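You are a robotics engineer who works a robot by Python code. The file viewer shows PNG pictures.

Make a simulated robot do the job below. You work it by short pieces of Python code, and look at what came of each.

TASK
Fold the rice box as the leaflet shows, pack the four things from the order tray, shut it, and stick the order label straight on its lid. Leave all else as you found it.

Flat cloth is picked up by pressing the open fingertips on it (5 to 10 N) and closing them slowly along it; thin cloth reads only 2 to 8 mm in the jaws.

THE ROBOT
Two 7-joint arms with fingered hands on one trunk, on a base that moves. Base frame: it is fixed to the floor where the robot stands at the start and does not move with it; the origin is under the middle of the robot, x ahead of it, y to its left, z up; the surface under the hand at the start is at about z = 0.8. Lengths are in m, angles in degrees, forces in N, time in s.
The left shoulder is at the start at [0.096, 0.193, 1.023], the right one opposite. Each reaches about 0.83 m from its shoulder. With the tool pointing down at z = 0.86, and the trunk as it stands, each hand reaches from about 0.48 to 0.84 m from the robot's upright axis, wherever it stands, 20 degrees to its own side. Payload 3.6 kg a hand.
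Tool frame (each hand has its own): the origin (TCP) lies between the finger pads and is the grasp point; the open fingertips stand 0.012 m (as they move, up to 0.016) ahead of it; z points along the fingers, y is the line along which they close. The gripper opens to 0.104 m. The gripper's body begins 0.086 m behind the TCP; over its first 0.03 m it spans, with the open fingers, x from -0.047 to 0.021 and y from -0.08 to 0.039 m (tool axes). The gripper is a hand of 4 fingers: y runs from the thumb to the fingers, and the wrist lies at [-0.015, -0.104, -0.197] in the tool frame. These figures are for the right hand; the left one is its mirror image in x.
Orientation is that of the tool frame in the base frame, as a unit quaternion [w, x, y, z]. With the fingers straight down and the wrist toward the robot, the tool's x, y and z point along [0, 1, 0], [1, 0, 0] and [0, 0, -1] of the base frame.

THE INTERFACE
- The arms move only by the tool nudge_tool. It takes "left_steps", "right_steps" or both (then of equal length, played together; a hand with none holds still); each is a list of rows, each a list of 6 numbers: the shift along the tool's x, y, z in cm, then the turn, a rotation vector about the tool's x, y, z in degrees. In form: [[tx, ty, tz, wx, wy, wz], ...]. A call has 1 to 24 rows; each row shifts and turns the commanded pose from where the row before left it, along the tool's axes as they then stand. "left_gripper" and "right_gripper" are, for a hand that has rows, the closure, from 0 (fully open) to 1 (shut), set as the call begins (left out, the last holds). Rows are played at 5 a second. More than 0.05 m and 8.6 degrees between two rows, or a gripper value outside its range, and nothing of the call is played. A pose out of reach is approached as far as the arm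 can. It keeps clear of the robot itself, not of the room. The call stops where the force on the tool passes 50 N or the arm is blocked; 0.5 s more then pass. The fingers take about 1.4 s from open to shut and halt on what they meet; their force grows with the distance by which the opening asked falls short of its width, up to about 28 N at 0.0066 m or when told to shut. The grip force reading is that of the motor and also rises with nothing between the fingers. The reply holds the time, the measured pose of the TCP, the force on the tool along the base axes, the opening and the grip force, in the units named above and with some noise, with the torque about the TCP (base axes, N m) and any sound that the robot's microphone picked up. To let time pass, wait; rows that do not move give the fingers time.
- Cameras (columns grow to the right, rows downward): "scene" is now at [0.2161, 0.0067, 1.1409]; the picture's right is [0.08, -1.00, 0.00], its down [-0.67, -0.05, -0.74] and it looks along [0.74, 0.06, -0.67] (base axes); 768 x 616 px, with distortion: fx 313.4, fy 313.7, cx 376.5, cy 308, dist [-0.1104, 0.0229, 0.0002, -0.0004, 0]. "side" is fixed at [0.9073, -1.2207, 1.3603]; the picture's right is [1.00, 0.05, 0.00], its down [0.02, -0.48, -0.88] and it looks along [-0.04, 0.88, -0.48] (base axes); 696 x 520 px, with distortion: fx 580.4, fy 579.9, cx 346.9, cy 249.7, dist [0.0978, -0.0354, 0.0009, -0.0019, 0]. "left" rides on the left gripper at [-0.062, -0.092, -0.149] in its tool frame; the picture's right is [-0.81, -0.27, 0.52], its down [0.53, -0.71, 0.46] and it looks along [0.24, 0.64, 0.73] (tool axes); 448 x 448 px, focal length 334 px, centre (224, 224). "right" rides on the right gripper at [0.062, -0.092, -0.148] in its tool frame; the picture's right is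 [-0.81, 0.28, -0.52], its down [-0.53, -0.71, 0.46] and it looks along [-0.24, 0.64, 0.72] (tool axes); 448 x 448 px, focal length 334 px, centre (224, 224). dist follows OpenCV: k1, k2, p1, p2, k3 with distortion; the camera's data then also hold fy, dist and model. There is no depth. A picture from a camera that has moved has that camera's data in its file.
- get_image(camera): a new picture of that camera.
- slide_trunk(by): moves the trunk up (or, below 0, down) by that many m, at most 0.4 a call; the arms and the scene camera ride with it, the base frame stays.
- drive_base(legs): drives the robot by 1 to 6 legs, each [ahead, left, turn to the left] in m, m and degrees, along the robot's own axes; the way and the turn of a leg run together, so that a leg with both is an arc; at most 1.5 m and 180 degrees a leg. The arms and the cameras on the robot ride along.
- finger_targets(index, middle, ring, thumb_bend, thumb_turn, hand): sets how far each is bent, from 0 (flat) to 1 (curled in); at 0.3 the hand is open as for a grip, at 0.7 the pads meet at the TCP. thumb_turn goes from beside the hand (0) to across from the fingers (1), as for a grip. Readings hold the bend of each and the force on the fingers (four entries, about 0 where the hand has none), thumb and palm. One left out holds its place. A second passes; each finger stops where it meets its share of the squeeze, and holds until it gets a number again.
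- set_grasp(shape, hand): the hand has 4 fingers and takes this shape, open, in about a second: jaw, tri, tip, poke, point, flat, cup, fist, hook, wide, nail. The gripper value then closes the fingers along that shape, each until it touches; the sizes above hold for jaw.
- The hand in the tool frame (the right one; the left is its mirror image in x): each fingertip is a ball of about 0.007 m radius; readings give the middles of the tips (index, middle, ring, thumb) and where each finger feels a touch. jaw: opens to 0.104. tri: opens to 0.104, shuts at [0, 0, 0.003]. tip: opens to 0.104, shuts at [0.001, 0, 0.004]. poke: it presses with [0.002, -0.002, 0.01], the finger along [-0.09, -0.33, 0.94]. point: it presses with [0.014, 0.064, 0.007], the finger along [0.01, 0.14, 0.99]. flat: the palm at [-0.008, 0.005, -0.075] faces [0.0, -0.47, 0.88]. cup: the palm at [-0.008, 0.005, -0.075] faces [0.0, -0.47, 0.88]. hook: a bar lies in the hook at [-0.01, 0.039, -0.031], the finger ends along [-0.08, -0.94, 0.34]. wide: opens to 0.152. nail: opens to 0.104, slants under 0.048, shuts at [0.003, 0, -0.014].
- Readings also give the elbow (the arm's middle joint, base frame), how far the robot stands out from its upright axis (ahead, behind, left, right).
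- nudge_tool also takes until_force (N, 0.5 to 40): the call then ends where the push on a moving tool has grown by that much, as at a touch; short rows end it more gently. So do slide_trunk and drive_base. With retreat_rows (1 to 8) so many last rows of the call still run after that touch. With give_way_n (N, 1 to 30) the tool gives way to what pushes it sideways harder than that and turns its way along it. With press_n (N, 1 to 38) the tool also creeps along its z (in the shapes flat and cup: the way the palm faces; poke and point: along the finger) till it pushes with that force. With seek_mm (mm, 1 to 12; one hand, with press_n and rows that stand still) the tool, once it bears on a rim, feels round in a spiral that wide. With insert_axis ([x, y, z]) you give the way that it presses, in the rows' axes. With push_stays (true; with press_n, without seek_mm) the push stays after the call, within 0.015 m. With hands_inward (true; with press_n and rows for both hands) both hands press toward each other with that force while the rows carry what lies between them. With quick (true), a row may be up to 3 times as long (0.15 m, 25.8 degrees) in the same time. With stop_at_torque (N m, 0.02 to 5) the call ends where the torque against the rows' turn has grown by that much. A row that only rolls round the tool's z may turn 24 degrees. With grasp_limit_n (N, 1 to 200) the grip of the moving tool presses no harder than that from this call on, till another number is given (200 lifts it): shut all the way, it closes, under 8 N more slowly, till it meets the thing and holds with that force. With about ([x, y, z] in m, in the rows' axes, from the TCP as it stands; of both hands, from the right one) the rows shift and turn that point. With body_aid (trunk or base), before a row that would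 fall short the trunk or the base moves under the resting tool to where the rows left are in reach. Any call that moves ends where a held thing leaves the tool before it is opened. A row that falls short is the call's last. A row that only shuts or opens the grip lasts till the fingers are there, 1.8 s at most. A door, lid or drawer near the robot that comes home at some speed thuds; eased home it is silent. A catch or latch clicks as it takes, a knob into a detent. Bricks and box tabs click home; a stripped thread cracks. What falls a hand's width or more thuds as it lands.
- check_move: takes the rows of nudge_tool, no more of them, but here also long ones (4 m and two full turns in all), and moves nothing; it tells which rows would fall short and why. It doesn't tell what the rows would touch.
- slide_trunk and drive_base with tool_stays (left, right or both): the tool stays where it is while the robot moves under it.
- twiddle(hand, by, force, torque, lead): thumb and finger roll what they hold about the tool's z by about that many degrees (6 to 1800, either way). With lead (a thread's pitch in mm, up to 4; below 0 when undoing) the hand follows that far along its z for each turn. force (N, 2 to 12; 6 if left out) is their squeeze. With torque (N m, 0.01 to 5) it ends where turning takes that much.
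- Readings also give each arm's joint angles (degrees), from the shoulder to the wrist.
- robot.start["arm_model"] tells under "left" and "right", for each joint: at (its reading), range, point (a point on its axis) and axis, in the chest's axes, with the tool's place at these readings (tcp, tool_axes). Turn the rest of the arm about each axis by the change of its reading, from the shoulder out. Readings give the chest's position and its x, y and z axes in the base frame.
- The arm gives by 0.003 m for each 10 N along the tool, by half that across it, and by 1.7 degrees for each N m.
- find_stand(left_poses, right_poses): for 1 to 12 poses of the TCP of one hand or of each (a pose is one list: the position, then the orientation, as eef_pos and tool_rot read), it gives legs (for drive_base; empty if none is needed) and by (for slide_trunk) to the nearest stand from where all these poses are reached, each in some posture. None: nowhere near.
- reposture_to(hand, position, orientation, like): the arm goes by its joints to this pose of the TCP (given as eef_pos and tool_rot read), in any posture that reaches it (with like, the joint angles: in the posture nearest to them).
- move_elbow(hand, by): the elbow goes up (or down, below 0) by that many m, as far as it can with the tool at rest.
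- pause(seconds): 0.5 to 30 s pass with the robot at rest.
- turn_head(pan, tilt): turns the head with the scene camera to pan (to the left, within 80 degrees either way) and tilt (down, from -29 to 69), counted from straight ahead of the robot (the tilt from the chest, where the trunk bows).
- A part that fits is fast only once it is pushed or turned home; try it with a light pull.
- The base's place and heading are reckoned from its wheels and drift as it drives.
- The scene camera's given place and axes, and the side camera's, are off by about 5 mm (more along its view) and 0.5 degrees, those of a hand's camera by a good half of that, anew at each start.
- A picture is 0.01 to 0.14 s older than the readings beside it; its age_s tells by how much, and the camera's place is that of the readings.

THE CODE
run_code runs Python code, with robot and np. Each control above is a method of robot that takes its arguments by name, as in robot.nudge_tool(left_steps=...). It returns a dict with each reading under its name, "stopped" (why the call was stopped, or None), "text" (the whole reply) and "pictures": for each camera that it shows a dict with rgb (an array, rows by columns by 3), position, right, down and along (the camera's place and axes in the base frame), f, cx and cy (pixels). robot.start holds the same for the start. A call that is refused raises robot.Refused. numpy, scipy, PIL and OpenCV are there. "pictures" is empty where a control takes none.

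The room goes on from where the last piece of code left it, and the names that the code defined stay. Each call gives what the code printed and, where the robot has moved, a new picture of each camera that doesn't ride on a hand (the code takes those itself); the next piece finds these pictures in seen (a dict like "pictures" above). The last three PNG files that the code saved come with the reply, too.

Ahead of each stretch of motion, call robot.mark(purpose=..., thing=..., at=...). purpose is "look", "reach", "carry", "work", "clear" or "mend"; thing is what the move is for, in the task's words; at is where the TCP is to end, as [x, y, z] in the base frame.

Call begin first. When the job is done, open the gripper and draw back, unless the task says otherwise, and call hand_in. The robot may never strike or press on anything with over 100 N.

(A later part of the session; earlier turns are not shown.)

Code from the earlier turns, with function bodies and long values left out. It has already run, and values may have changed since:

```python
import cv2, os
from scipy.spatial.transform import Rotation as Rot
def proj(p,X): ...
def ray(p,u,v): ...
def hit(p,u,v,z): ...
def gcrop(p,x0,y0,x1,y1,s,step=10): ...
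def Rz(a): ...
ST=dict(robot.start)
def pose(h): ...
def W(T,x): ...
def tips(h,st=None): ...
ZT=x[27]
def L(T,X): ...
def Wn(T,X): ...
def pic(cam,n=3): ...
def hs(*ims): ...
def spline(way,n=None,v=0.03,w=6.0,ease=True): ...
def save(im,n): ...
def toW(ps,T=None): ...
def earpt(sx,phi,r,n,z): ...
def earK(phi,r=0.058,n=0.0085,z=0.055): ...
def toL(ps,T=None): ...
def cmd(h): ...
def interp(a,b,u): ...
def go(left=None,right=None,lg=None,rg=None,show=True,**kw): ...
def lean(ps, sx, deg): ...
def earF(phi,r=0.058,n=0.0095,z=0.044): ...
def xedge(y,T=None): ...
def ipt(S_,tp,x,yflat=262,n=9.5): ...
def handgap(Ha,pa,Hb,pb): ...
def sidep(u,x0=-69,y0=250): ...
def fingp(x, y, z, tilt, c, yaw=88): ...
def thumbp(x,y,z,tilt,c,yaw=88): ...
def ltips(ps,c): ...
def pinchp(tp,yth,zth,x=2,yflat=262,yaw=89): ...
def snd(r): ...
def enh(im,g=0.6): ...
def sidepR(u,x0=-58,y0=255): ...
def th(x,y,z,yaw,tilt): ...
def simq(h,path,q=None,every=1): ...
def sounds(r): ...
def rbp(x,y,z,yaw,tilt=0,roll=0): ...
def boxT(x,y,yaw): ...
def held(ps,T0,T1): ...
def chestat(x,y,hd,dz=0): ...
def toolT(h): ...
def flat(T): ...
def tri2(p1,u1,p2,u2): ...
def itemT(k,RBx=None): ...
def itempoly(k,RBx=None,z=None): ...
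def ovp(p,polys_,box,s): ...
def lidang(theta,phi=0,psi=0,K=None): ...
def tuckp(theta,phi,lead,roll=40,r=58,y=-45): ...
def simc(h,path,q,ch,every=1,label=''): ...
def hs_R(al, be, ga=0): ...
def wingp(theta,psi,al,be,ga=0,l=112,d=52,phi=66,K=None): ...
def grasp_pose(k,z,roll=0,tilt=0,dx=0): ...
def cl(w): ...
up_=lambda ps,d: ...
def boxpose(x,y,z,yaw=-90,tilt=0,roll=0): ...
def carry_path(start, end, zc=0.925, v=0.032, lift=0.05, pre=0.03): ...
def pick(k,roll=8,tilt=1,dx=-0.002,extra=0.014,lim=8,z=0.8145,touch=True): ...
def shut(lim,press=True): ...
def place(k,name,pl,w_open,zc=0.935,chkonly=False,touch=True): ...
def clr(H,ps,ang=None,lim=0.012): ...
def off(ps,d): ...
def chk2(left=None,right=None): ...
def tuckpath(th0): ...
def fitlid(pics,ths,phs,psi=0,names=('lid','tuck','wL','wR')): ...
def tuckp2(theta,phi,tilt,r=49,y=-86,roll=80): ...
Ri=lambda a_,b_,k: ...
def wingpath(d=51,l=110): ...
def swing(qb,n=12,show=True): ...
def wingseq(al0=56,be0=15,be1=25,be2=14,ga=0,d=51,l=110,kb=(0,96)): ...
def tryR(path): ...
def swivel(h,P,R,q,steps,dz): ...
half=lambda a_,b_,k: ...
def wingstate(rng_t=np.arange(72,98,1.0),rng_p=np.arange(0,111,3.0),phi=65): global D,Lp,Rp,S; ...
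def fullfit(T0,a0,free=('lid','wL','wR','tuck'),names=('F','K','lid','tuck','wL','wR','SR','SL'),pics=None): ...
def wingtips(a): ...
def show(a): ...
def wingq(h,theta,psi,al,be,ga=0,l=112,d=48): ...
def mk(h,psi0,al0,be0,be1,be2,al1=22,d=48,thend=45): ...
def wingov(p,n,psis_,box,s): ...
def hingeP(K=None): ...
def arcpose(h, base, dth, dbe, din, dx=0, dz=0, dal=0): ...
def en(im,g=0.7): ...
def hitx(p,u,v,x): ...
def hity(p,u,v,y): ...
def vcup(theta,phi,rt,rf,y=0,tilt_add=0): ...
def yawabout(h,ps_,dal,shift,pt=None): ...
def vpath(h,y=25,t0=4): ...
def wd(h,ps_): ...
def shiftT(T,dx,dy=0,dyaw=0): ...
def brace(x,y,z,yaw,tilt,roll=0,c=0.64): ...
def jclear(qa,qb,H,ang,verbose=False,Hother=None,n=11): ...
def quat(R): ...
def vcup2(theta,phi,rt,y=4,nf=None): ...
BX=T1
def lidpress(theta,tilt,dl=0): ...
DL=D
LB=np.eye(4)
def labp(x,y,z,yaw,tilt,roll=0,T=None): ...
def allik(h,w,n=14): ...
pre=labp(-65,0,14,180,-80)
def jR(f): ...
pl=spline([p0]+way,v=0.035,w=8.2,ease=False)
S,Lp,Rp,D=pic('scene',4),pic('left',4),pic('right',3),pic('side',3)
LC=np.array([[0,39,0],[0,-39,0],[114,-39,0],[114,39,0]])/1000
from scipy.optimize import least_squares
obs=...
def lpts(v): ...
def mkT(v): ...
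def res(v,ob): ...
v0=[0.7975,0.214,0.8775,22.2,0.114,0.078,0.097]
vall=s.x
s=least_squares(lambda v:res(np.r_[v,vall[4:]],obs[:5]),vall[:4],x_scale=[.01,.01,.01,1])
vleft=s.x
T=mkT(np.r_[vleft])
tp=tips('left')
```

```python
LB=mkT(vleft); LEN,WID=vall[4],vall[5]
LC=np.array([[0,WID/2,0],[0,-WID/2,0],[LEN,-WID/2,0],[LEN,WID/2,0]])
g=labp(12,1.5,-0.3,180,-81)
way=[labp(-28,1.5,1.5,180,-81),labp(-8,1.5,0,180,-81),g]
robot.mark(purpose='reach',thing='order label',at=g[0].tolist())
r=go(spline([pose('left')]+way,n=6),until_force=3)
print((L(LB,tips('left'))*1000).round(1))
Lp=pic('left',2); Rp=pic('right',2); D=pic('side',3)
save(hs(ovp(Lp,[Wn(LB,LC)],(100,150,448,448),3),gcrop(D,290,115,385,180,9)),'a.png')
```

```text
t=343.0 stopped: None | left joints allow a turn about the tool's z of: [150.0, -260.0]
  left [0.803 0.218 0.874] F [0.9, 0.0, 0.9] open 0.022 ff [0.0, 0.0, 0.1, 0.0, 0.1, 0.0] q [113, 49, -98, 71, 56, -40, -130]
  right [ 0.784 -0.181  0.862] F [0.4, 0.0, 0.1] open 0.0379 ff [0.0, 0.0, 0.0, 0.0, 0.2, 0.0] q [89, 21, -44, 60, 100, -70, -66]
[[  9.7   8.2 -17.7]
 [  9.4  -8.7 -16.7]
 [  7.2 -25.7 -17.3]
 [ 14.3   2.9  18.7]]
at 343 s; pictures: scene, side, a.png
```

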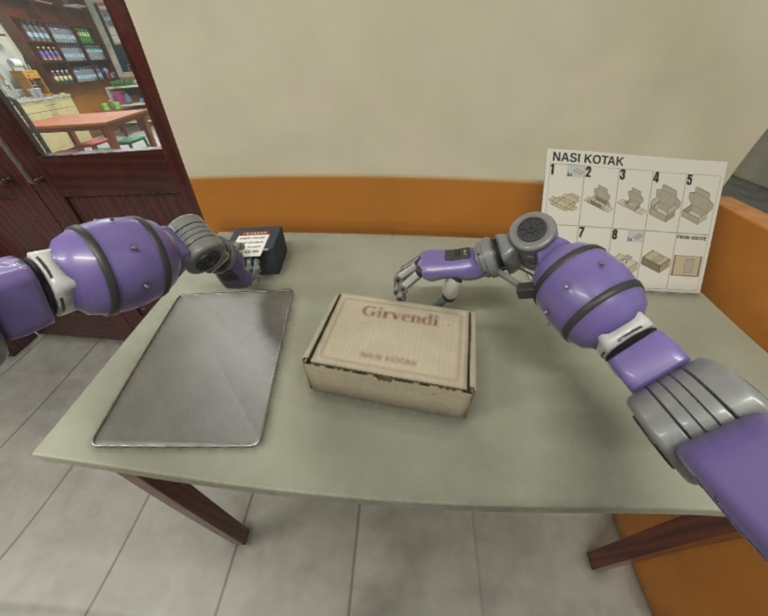

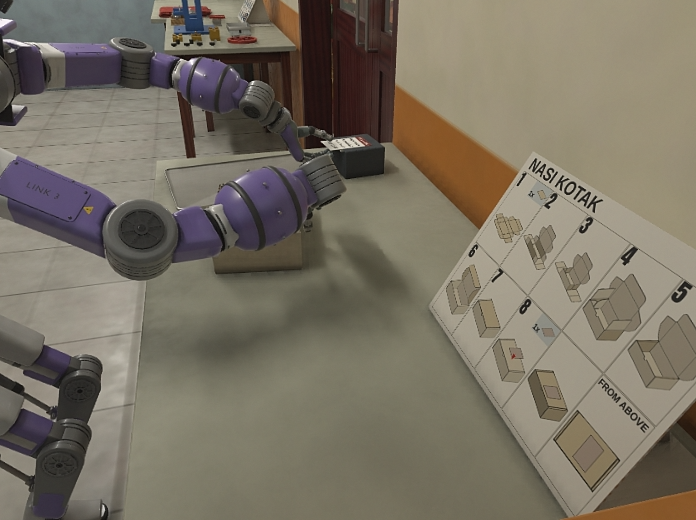

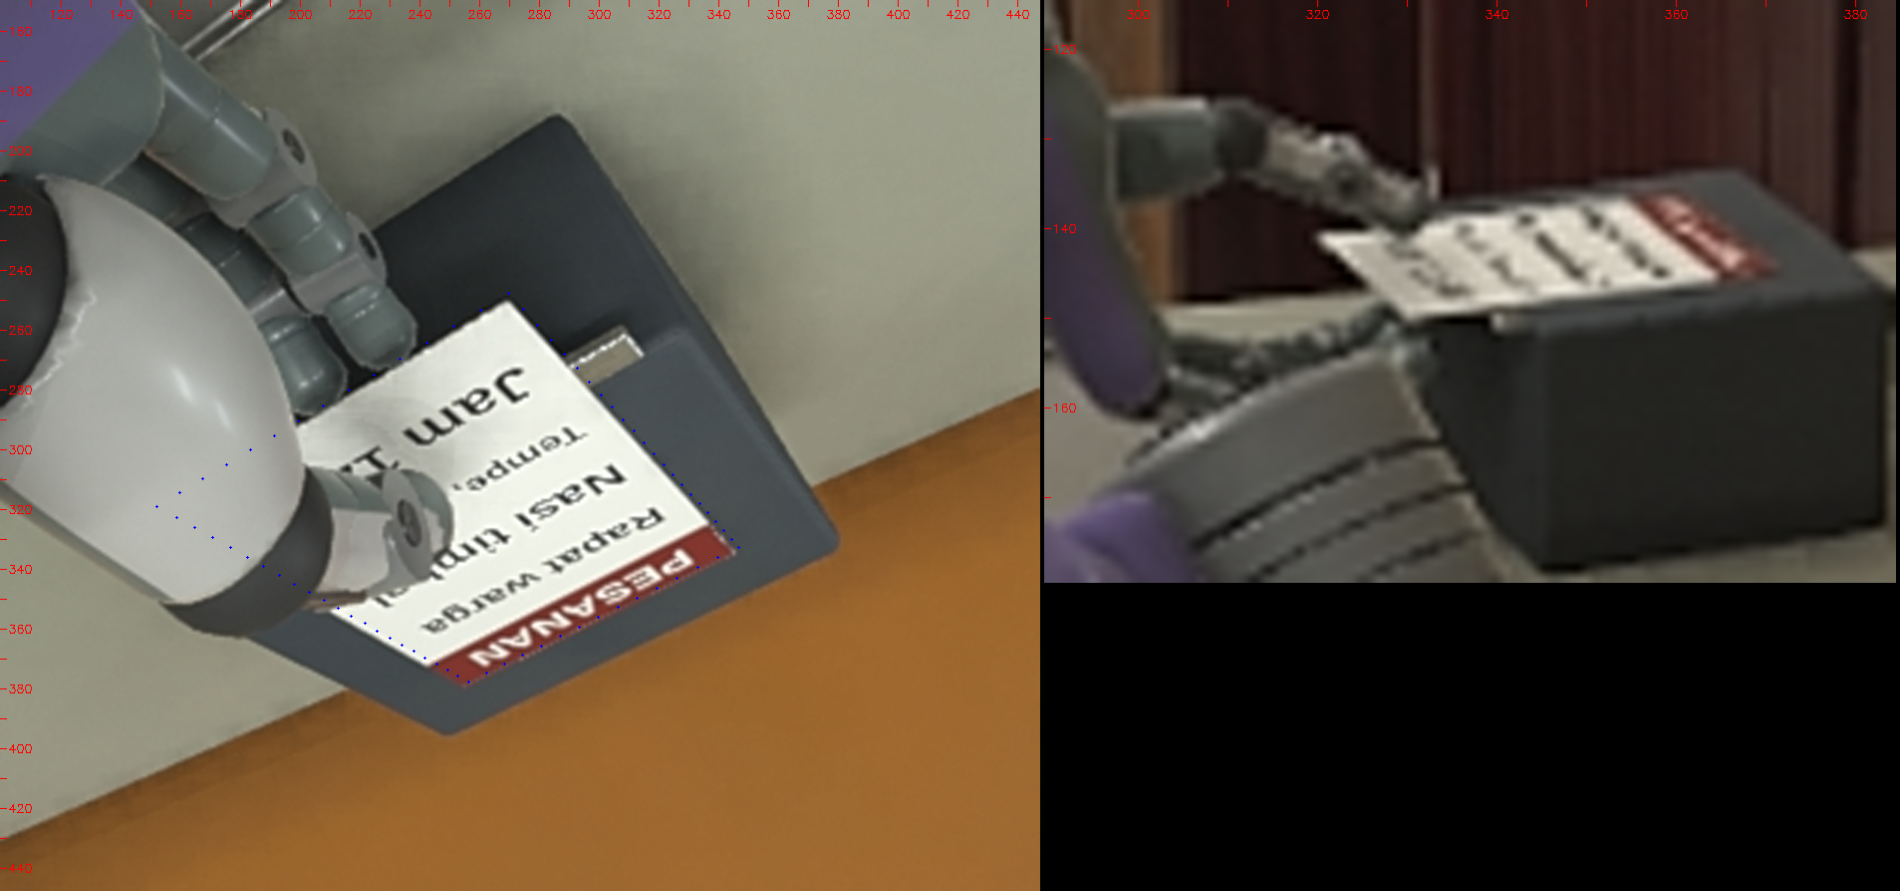

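```python
g=labp(13.5,1.5,-0.3,180,-81)
robot.mark(purpose='reach',thing='order label',at=g[0].tolist())
r=go([g,g,g,g],lg=1.0,grasp_limit_n=7.5)
print((L(LB,tips('left'))*1000).round(1),ST['left_fingertips'],ST.get('left_touch'),ST['left_finger_force'])
Lp=pic('left',2); D=pic('side',3)
save(hs(ovp(Lp,[Wn(LB,LC)],(100,150,448,448),3),gcrop(D,290,115,385,180,9)),'a.png')
```

```text
t=344.3 stopped: None | left joints allow a turn about the tool's z of: [150.0, -260.0]
  left [0.805 0.219 0.875] F [0.0, 0.1, 0.3] open 0.0 ff [1.1, 1.0, 0.3, 0.0, 2.6, 0.0] q [113, 48, -98, 71, 56, -39, -131]
  right [ 0.784 -0.181  0.862] F [-1.0, 0.3, 0.4] open 0.0379 ff [0.1, 0.0, 0.0, 0.0, 0.0, 0.0] q [89, 21, -44, 60, 100, -70, -66]
[[ 15.5   8.3  -4.1]
 [ 15.   -9.1  -4.5]
 [ 10.7 -25.   -4.5]
 [ 16.3   2.3   9.4]] [[-0.0063, 0.004, 0.0052], [0.0111, 0.0045, 0.0048], [0.027, 0.0052, 0.0005], [-0.0003, -0.0095, 0.004]] [[-0.0057, -0.0019, 0.0042], [0.011, -0.0021, 0.0039], [0.0272, -0.0013, -0.0009], [0.0, -0.0024, 0.0047]] 7.2
at 344 s; pictures: scene, side, a.png
```

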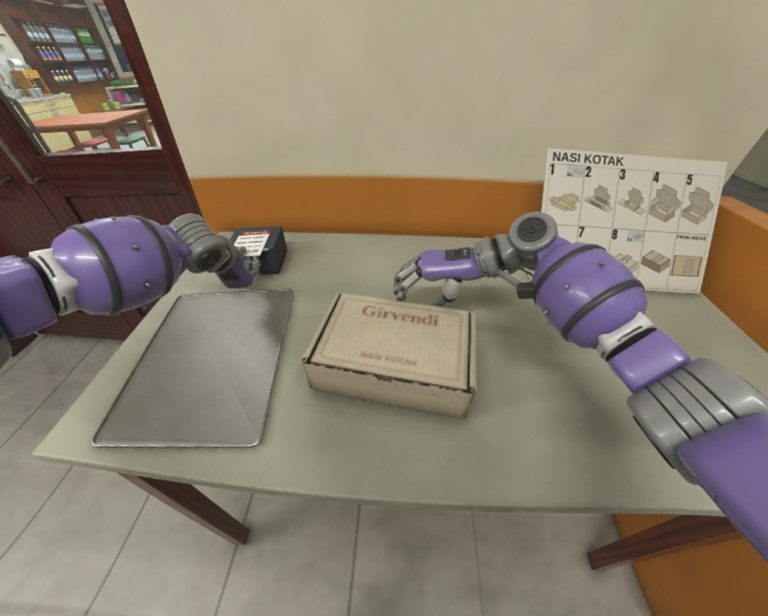

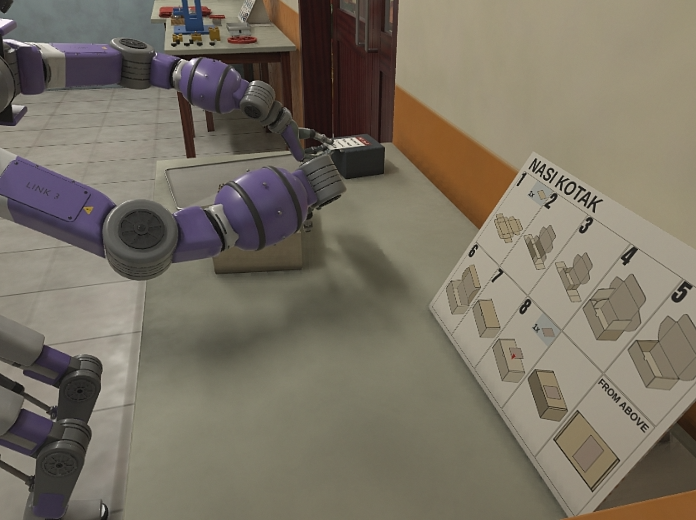

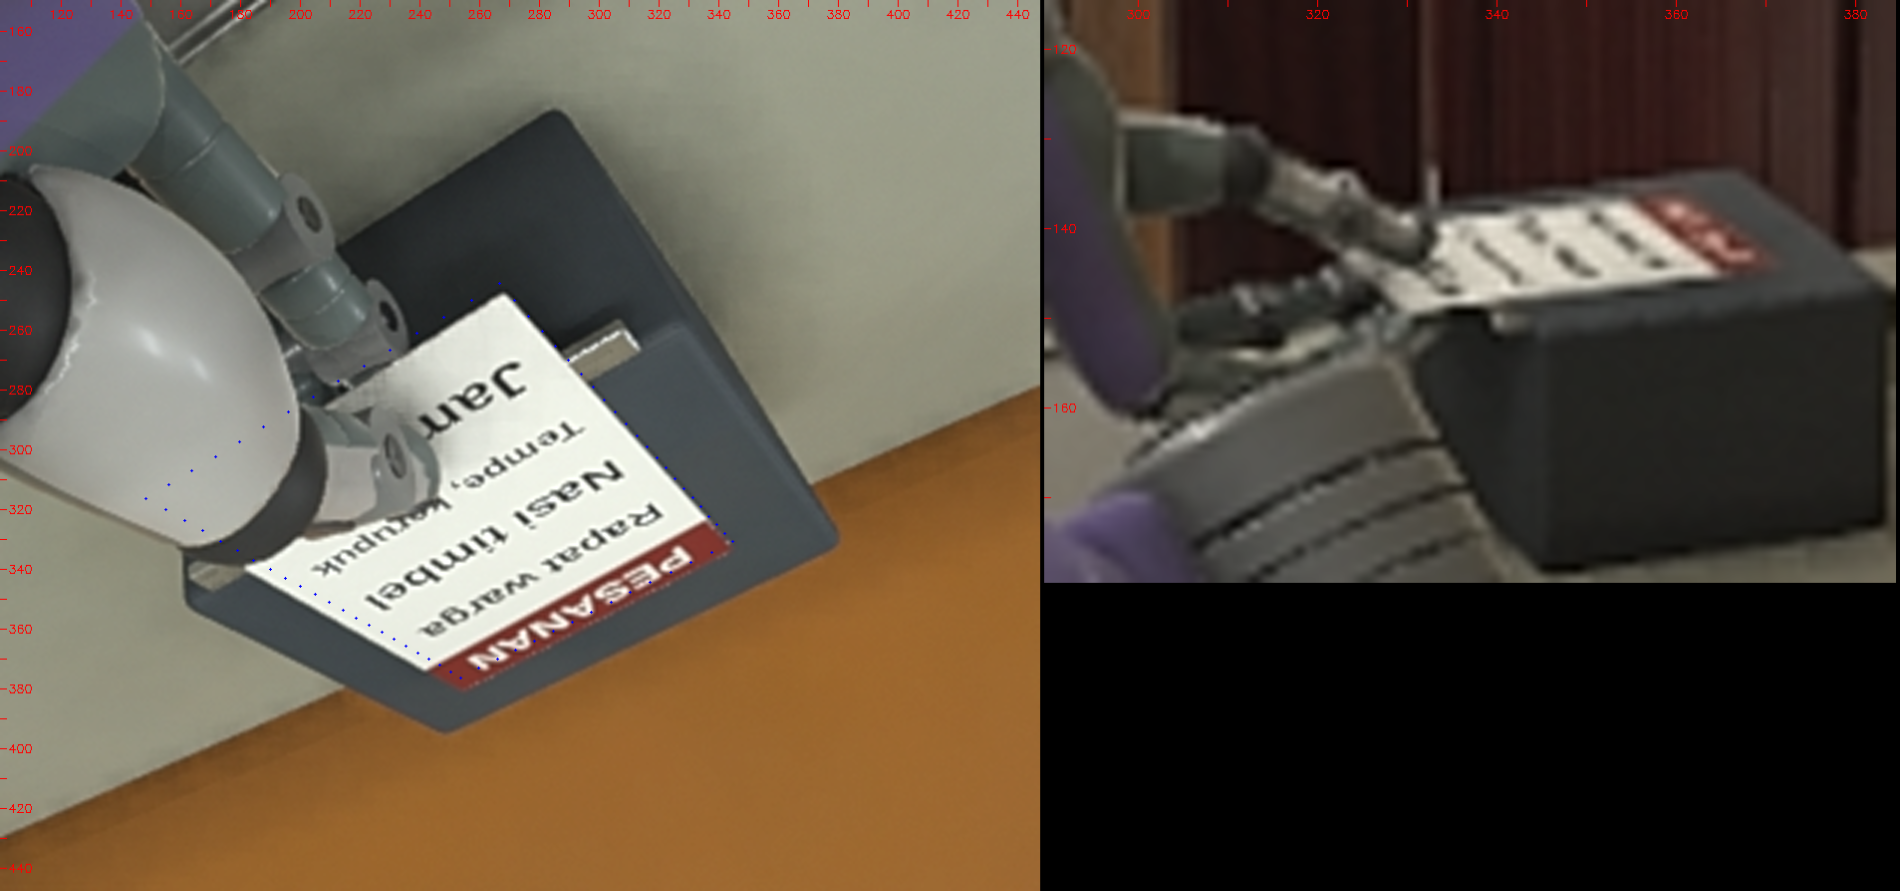

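```python
w1=labp(10,1.5,6,180,-81); w2=labp(3,1.5,16,180,-81); w3=labp(-12,0,32,180,-80)
robot.mark(purpose='carry',thing='order label',at=w3[0].tolist())
r=go([g,w1,w2,w3],lg=1.0,grasp_limit_n=14,until_force=5,left_from=g)
print(ST['left_fingertips'],ST.get('left_touch'),ST['left_finger_force'])
Lp=pic('left',4); D=pic('side',4); S=pic('scene',3); Rp=pic('right',2)
save(hs(gcrop(Lp,100,150,448,448,3),gcrop(D,290,105,385,180,9)),'a.png')
```

```text
t=346.6 stopped: None | left joints allow a turn about the tool's z of: [140.0, -240.0]
  left [0.781 0.208 0.908] F [0.5, -0.2, 0.6] open 0.0 ff [8.5, 3.0, 1.1, 0.0, 12.6, 0.1] q [117, 54, -97, 82, 56, -46, -128]
  right [ 0.784 -0.181  0.862] F [-0.3, 0.2, -0.5] open 0.0379 ff [0.1, 0.0, 0.0, 0.0, 0.0, 0.0] q [89, 21, -44, 60, 100, -70, -66]
[[-0.0076, 0.0028, 0.0037], [0.0116, 0.0037, 0.0034], [0.0281, 0.0024, 0.0001], [-0.0016, -0.0085, 0.0029]] [[-0.0081, -0.0018, 0.0041], [0.0103, -0.0022, 0.0027], [0.0272, -0.0026, -0.0008], [-0.0007, -0.0027, 0.0028]] 14.1
at 347 s; pictures: scene, side, a.png
```

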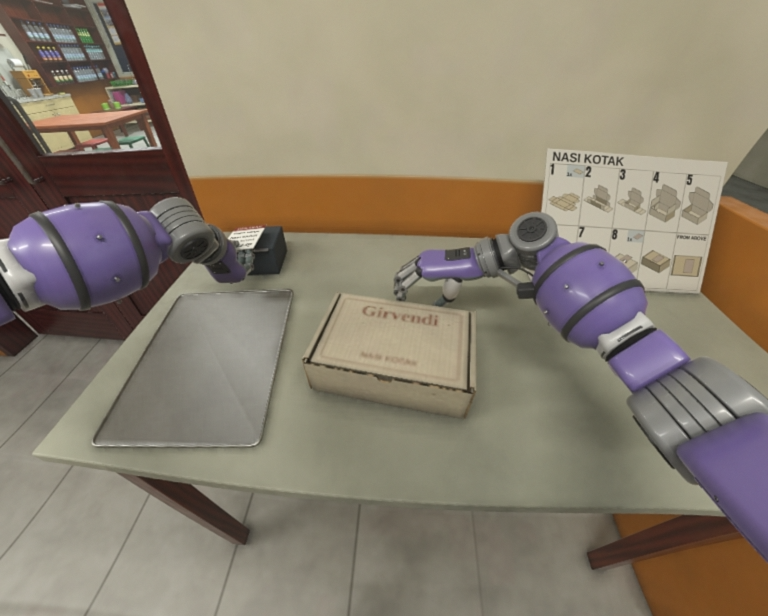

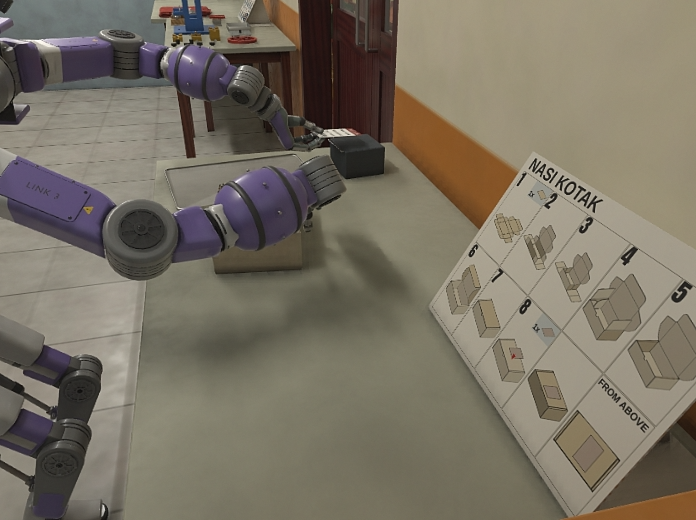

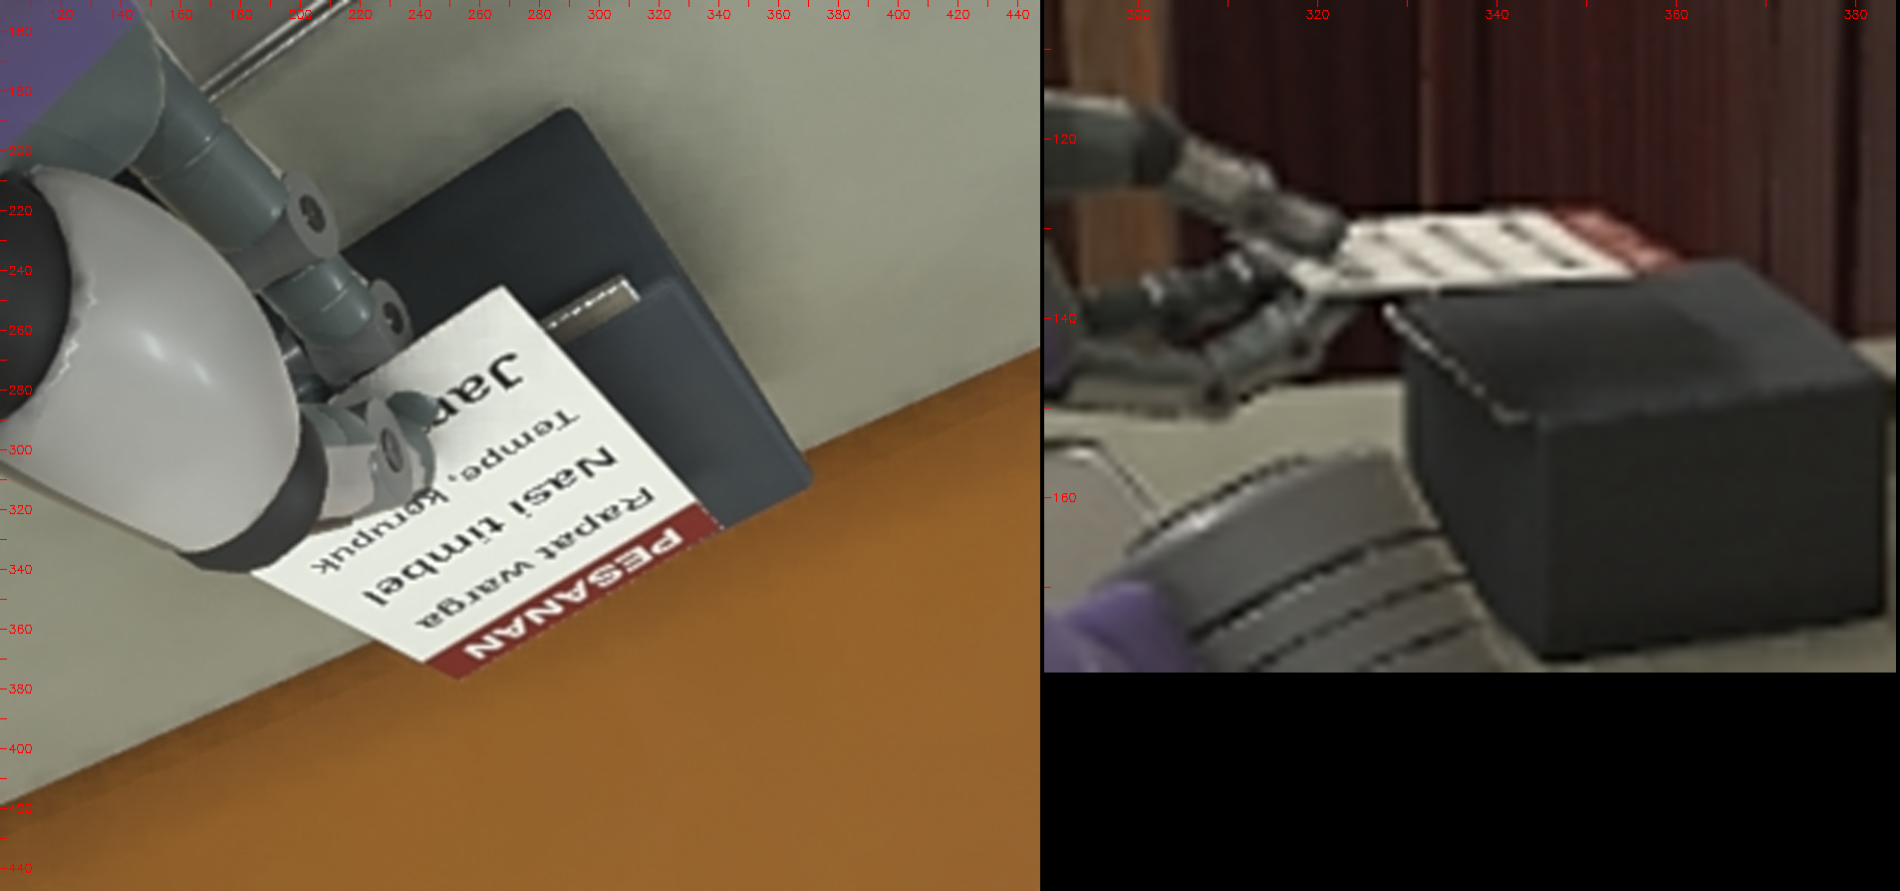

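```python
D=pic('side',10); DLf=D
save(gcrop(D,420,140,696,520,4),'a.png')
save(gcrop(D,485,300,640,500,7),'b.png')
save(gcrop(Lp,140,235,360,390,7),'c.png')
```

```text
at 347 s; pictures: a.png, b.png, c.png
```

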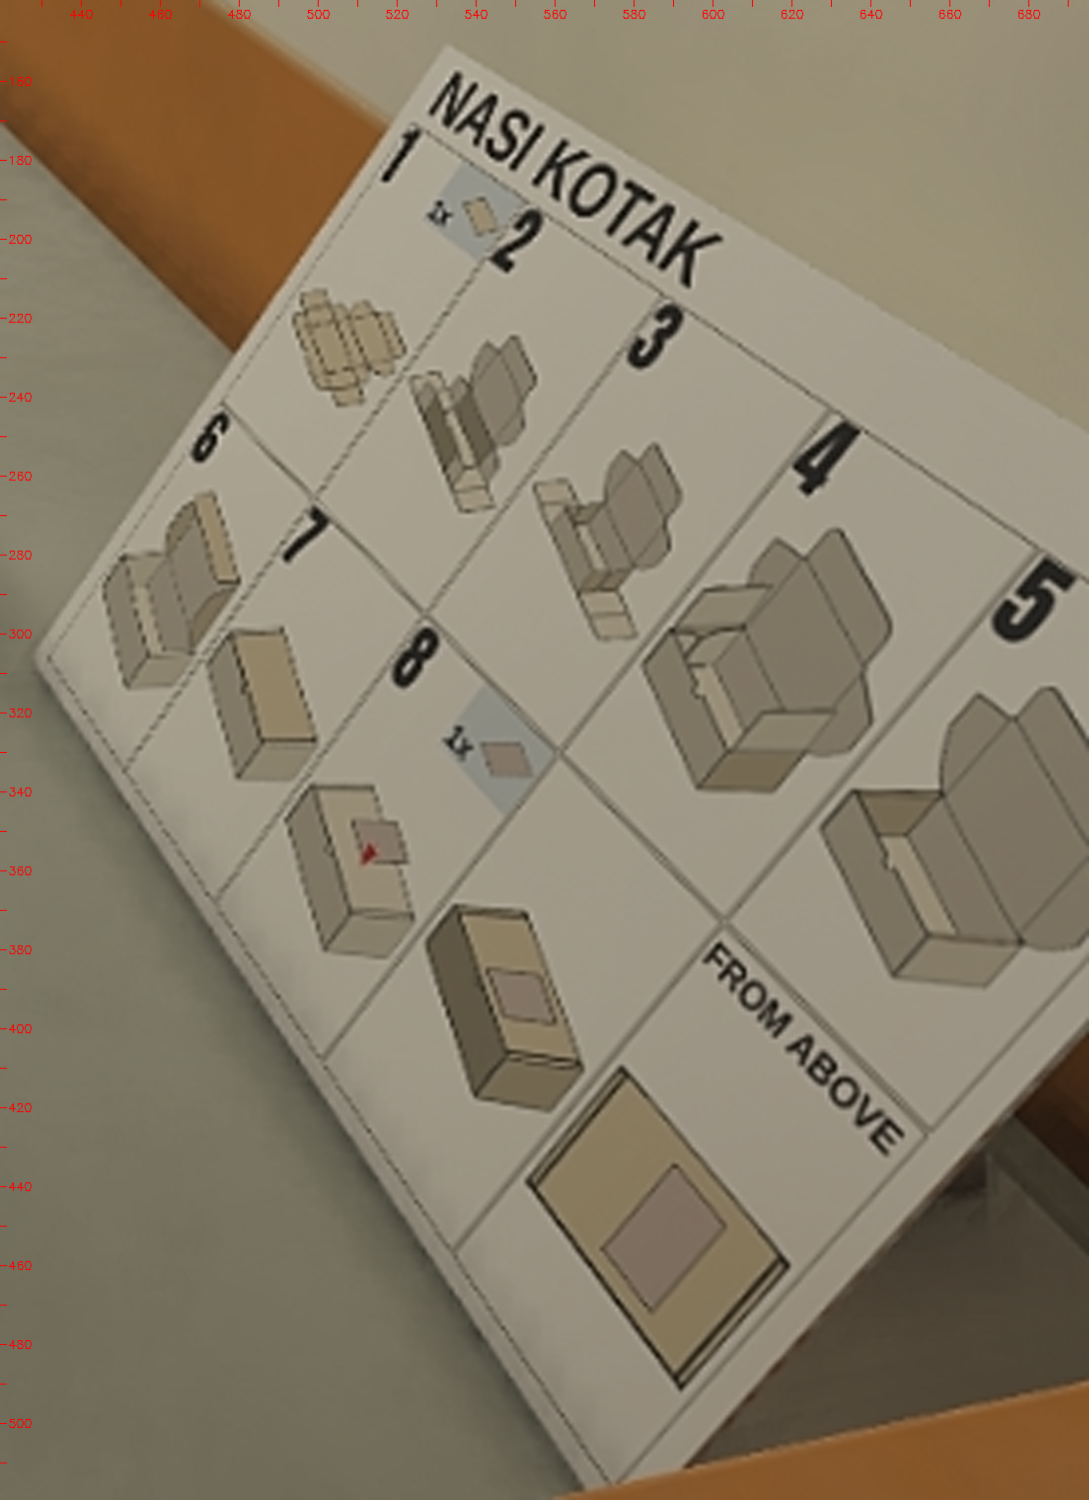

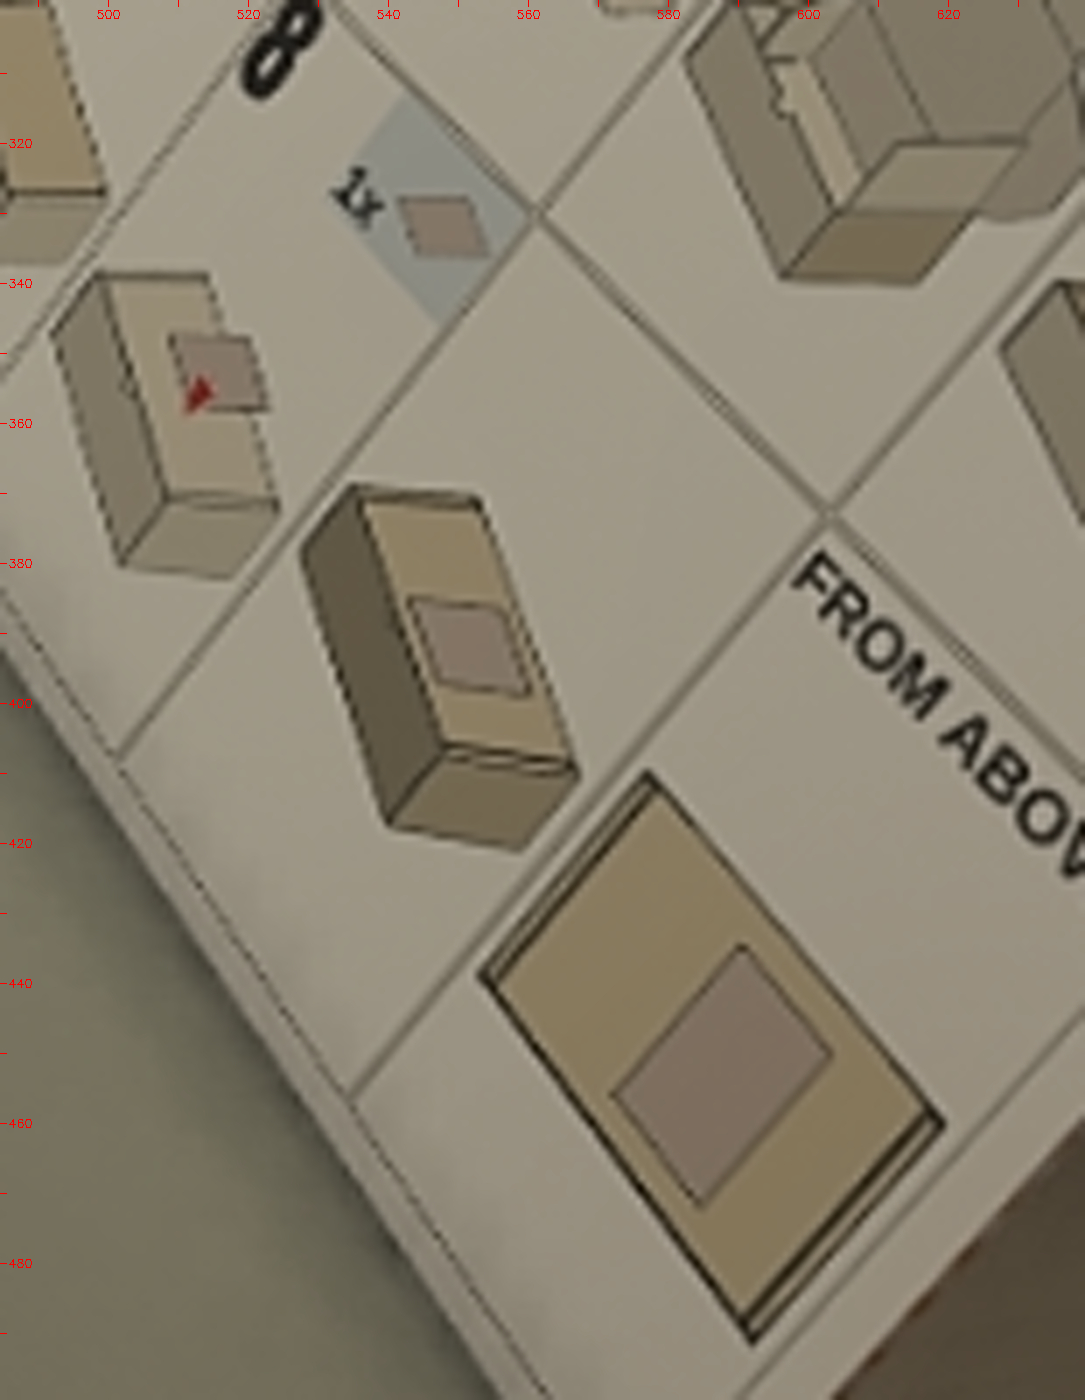

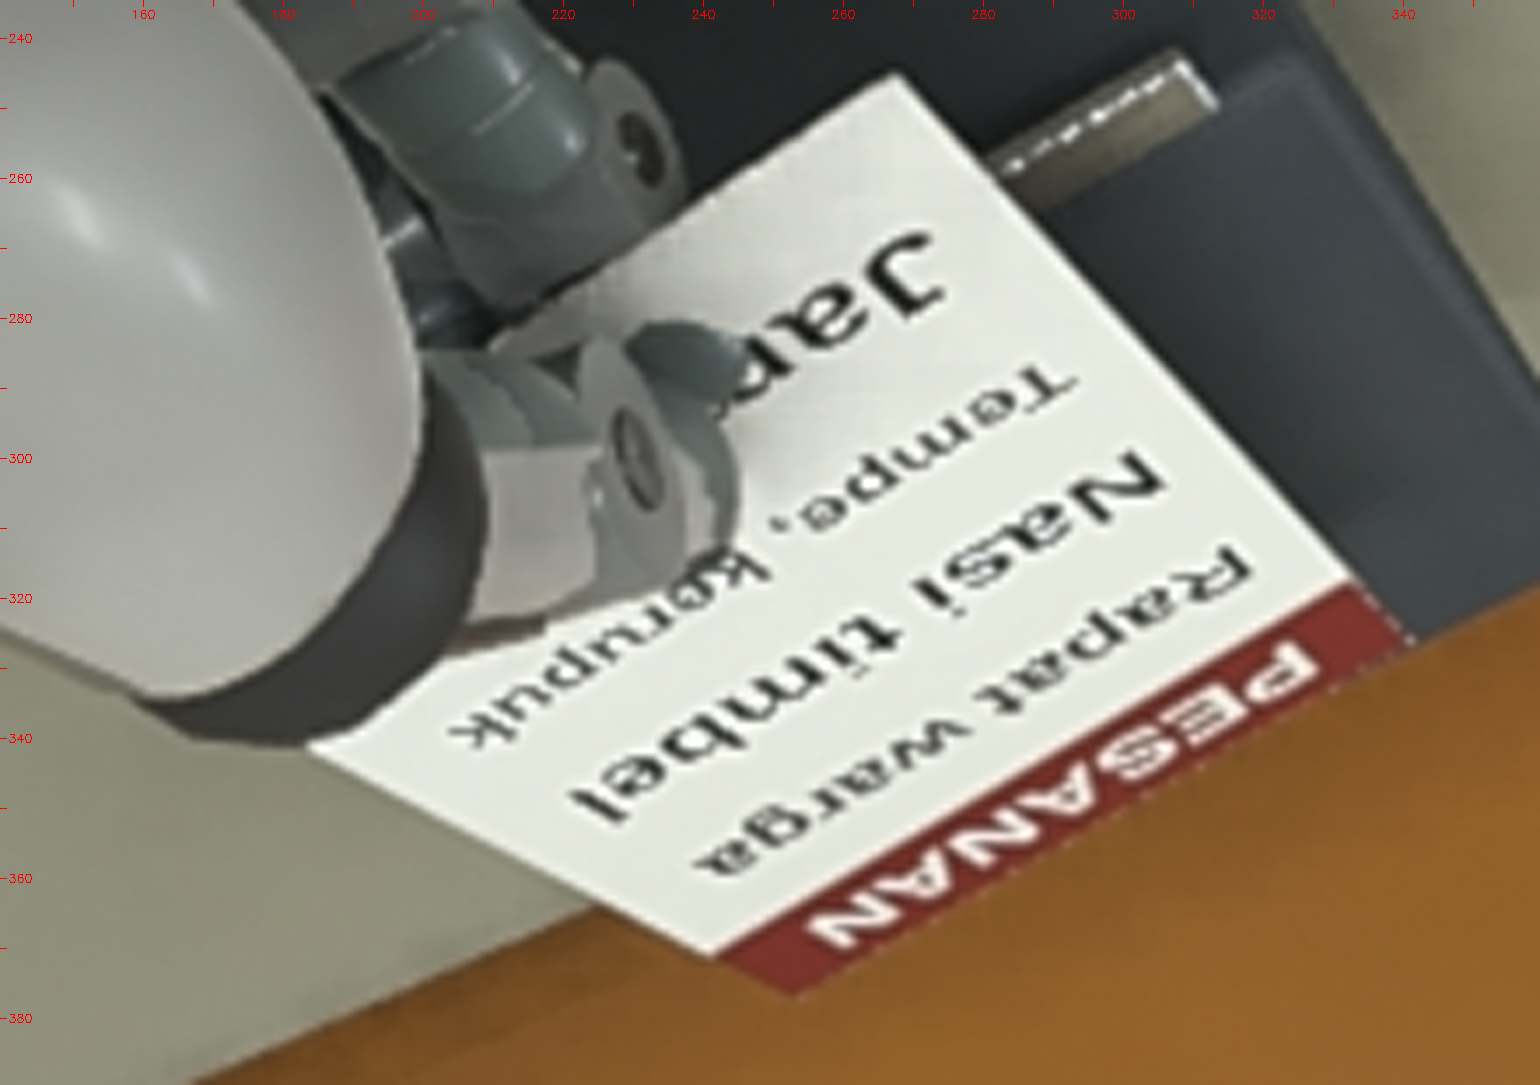

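```python
def und(p,pts):
    return np.array([(lambda d:[d@p['right']/(d@p['along']),d@p['down']/(d@p['along'])])(ray(p,*q)) for q in pts],np.float32)
Hm=cv2.getPerspectiveTransform(und(D,[(577,409.7),(619.6,460.2),(592,491.7),(553,438.7)]),np.float32([[80.5,124.5],[80.5,-124.5],[-80.5,-124.5],[-80.5,124.5]]))
c=cv2.perspectiveTransform(und(D,[(590.5,434.4),(603.5,450),(584.7,472.3),(571.8,456)])[None],Hm)[0]; print(c.round(1),c.mean(0))
def labfit(p,pts,T0,edges=()):
    P=lpts(vall)
    def mk(v):
        M=np.eye(4); M[:3,:3]=Rot.from_rotvec(v[3:]).as_matrix(); M[:3,3]=v[:3]; return T0@M
    def f(v):
        T=mk(v); out=[proj(pp,W(T,P[n]))-[u,w] for pp,n,u,w in pts]; out=list(np.concatenate(out).ravel())
        for pp,n1,n2,u,w in edges:
            a_,b_=proj(pp,Wn(T,np.array([P[n1],P[n2]]))); d=(b_-a_)/np.linalg.norm(b_-a_); out.append(d[0]*(w-a_[1])-d[1]*(u-a_[0]))
        return out
    s=least_squares(f,np.zeros(6),x_scale=[.01,.01,.01,.05,.05,.05]); print('res',np.round(s.fun,1)); return mk(s.x)
T0=LB.copy(); T0[:3,3]=W(LB,[-0.0255,0,0.034])
TLb=labfit(Lp,[(Lp,'NL',267.3,244.7),(Lp,'FL',341.8,326.8),(Lp,'FR',253.3,377.3),(Lp,'HL',332.3,317.5),(Lp,'HR',240.8,371.6)],T0,[(Lp,'NR','FR',183.5,341.5),(Lp,'NL','NR',210,283.7)])
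def toolM(h):
    p,R=pose(h); M=np.eye(4); M[:3,:3]=R; M[:3,3]=p; return M
G=np.linalg.inv(toolM('left'))@TLb; print(G.round(4))
print('label rel dispenser ypr',Rot.from_matrix(LB[:3,:3].T@TLb[:3,:3]).as_euler('ZYX',degrees=True).round(1),(L(TLb,tips('left'))*1000).round(1))
save(hs(ovp(D,[Wn(TLb,LC)],(300,115,370,150),12),ovp(S,[Wn(TLb,LC)],(215,215,285,265),10)),'a.png')
# lid pose from the scene picture
for z in (0.076,0.079):
    print(z,[(L(BX,hit(S,*uv,ZT+z))*1000).round(1)[:2].tolist() for uv in [(341,293.5),(468.6,310.7),(466.8,389.6),(310.7,360.4)]])
save(gcrop(S,285,275,495,430,7),'b.png')
```

```text
[[ 57.6  17.1]
 [ 57.9 -58.3]
 [-57.3 -59.5]
 [-59.6  18.3]] [ -0.34  -20.614]
res [ 0.1  0.3 -0.3  0.2  0.2  0.5  0.3 -0.4 -0.1 -0.4 -0.1 -0.3]
[[ 0.007 -0.998 -0.058  0.003]
 [-0.118  0.056 -0.991  0.001]
 [ 0.993  0.014 -0.117 -0.011]
 [ 0.     0.     0.     1.   ]]
label rel dispenser ypr [-0.4  2.9 -3.5] [[ 14.2  10.7  -3.2]
 [ 14.   -8.4  -5.2]
 [ 11.  -25.   -4.4]
 [ 14.8   4.    7.8]]
0.076 [[74.6, 113.9], [76.1, -113.0], [-84.2, -112.2], [-81.3, 111.5]]
0.079 [[71.2, 112.5], [72.6, -112.5], [-86.3, -111.6], [-83.4, 110.2]]
at 347 s; pictures: a.png, b.png
```

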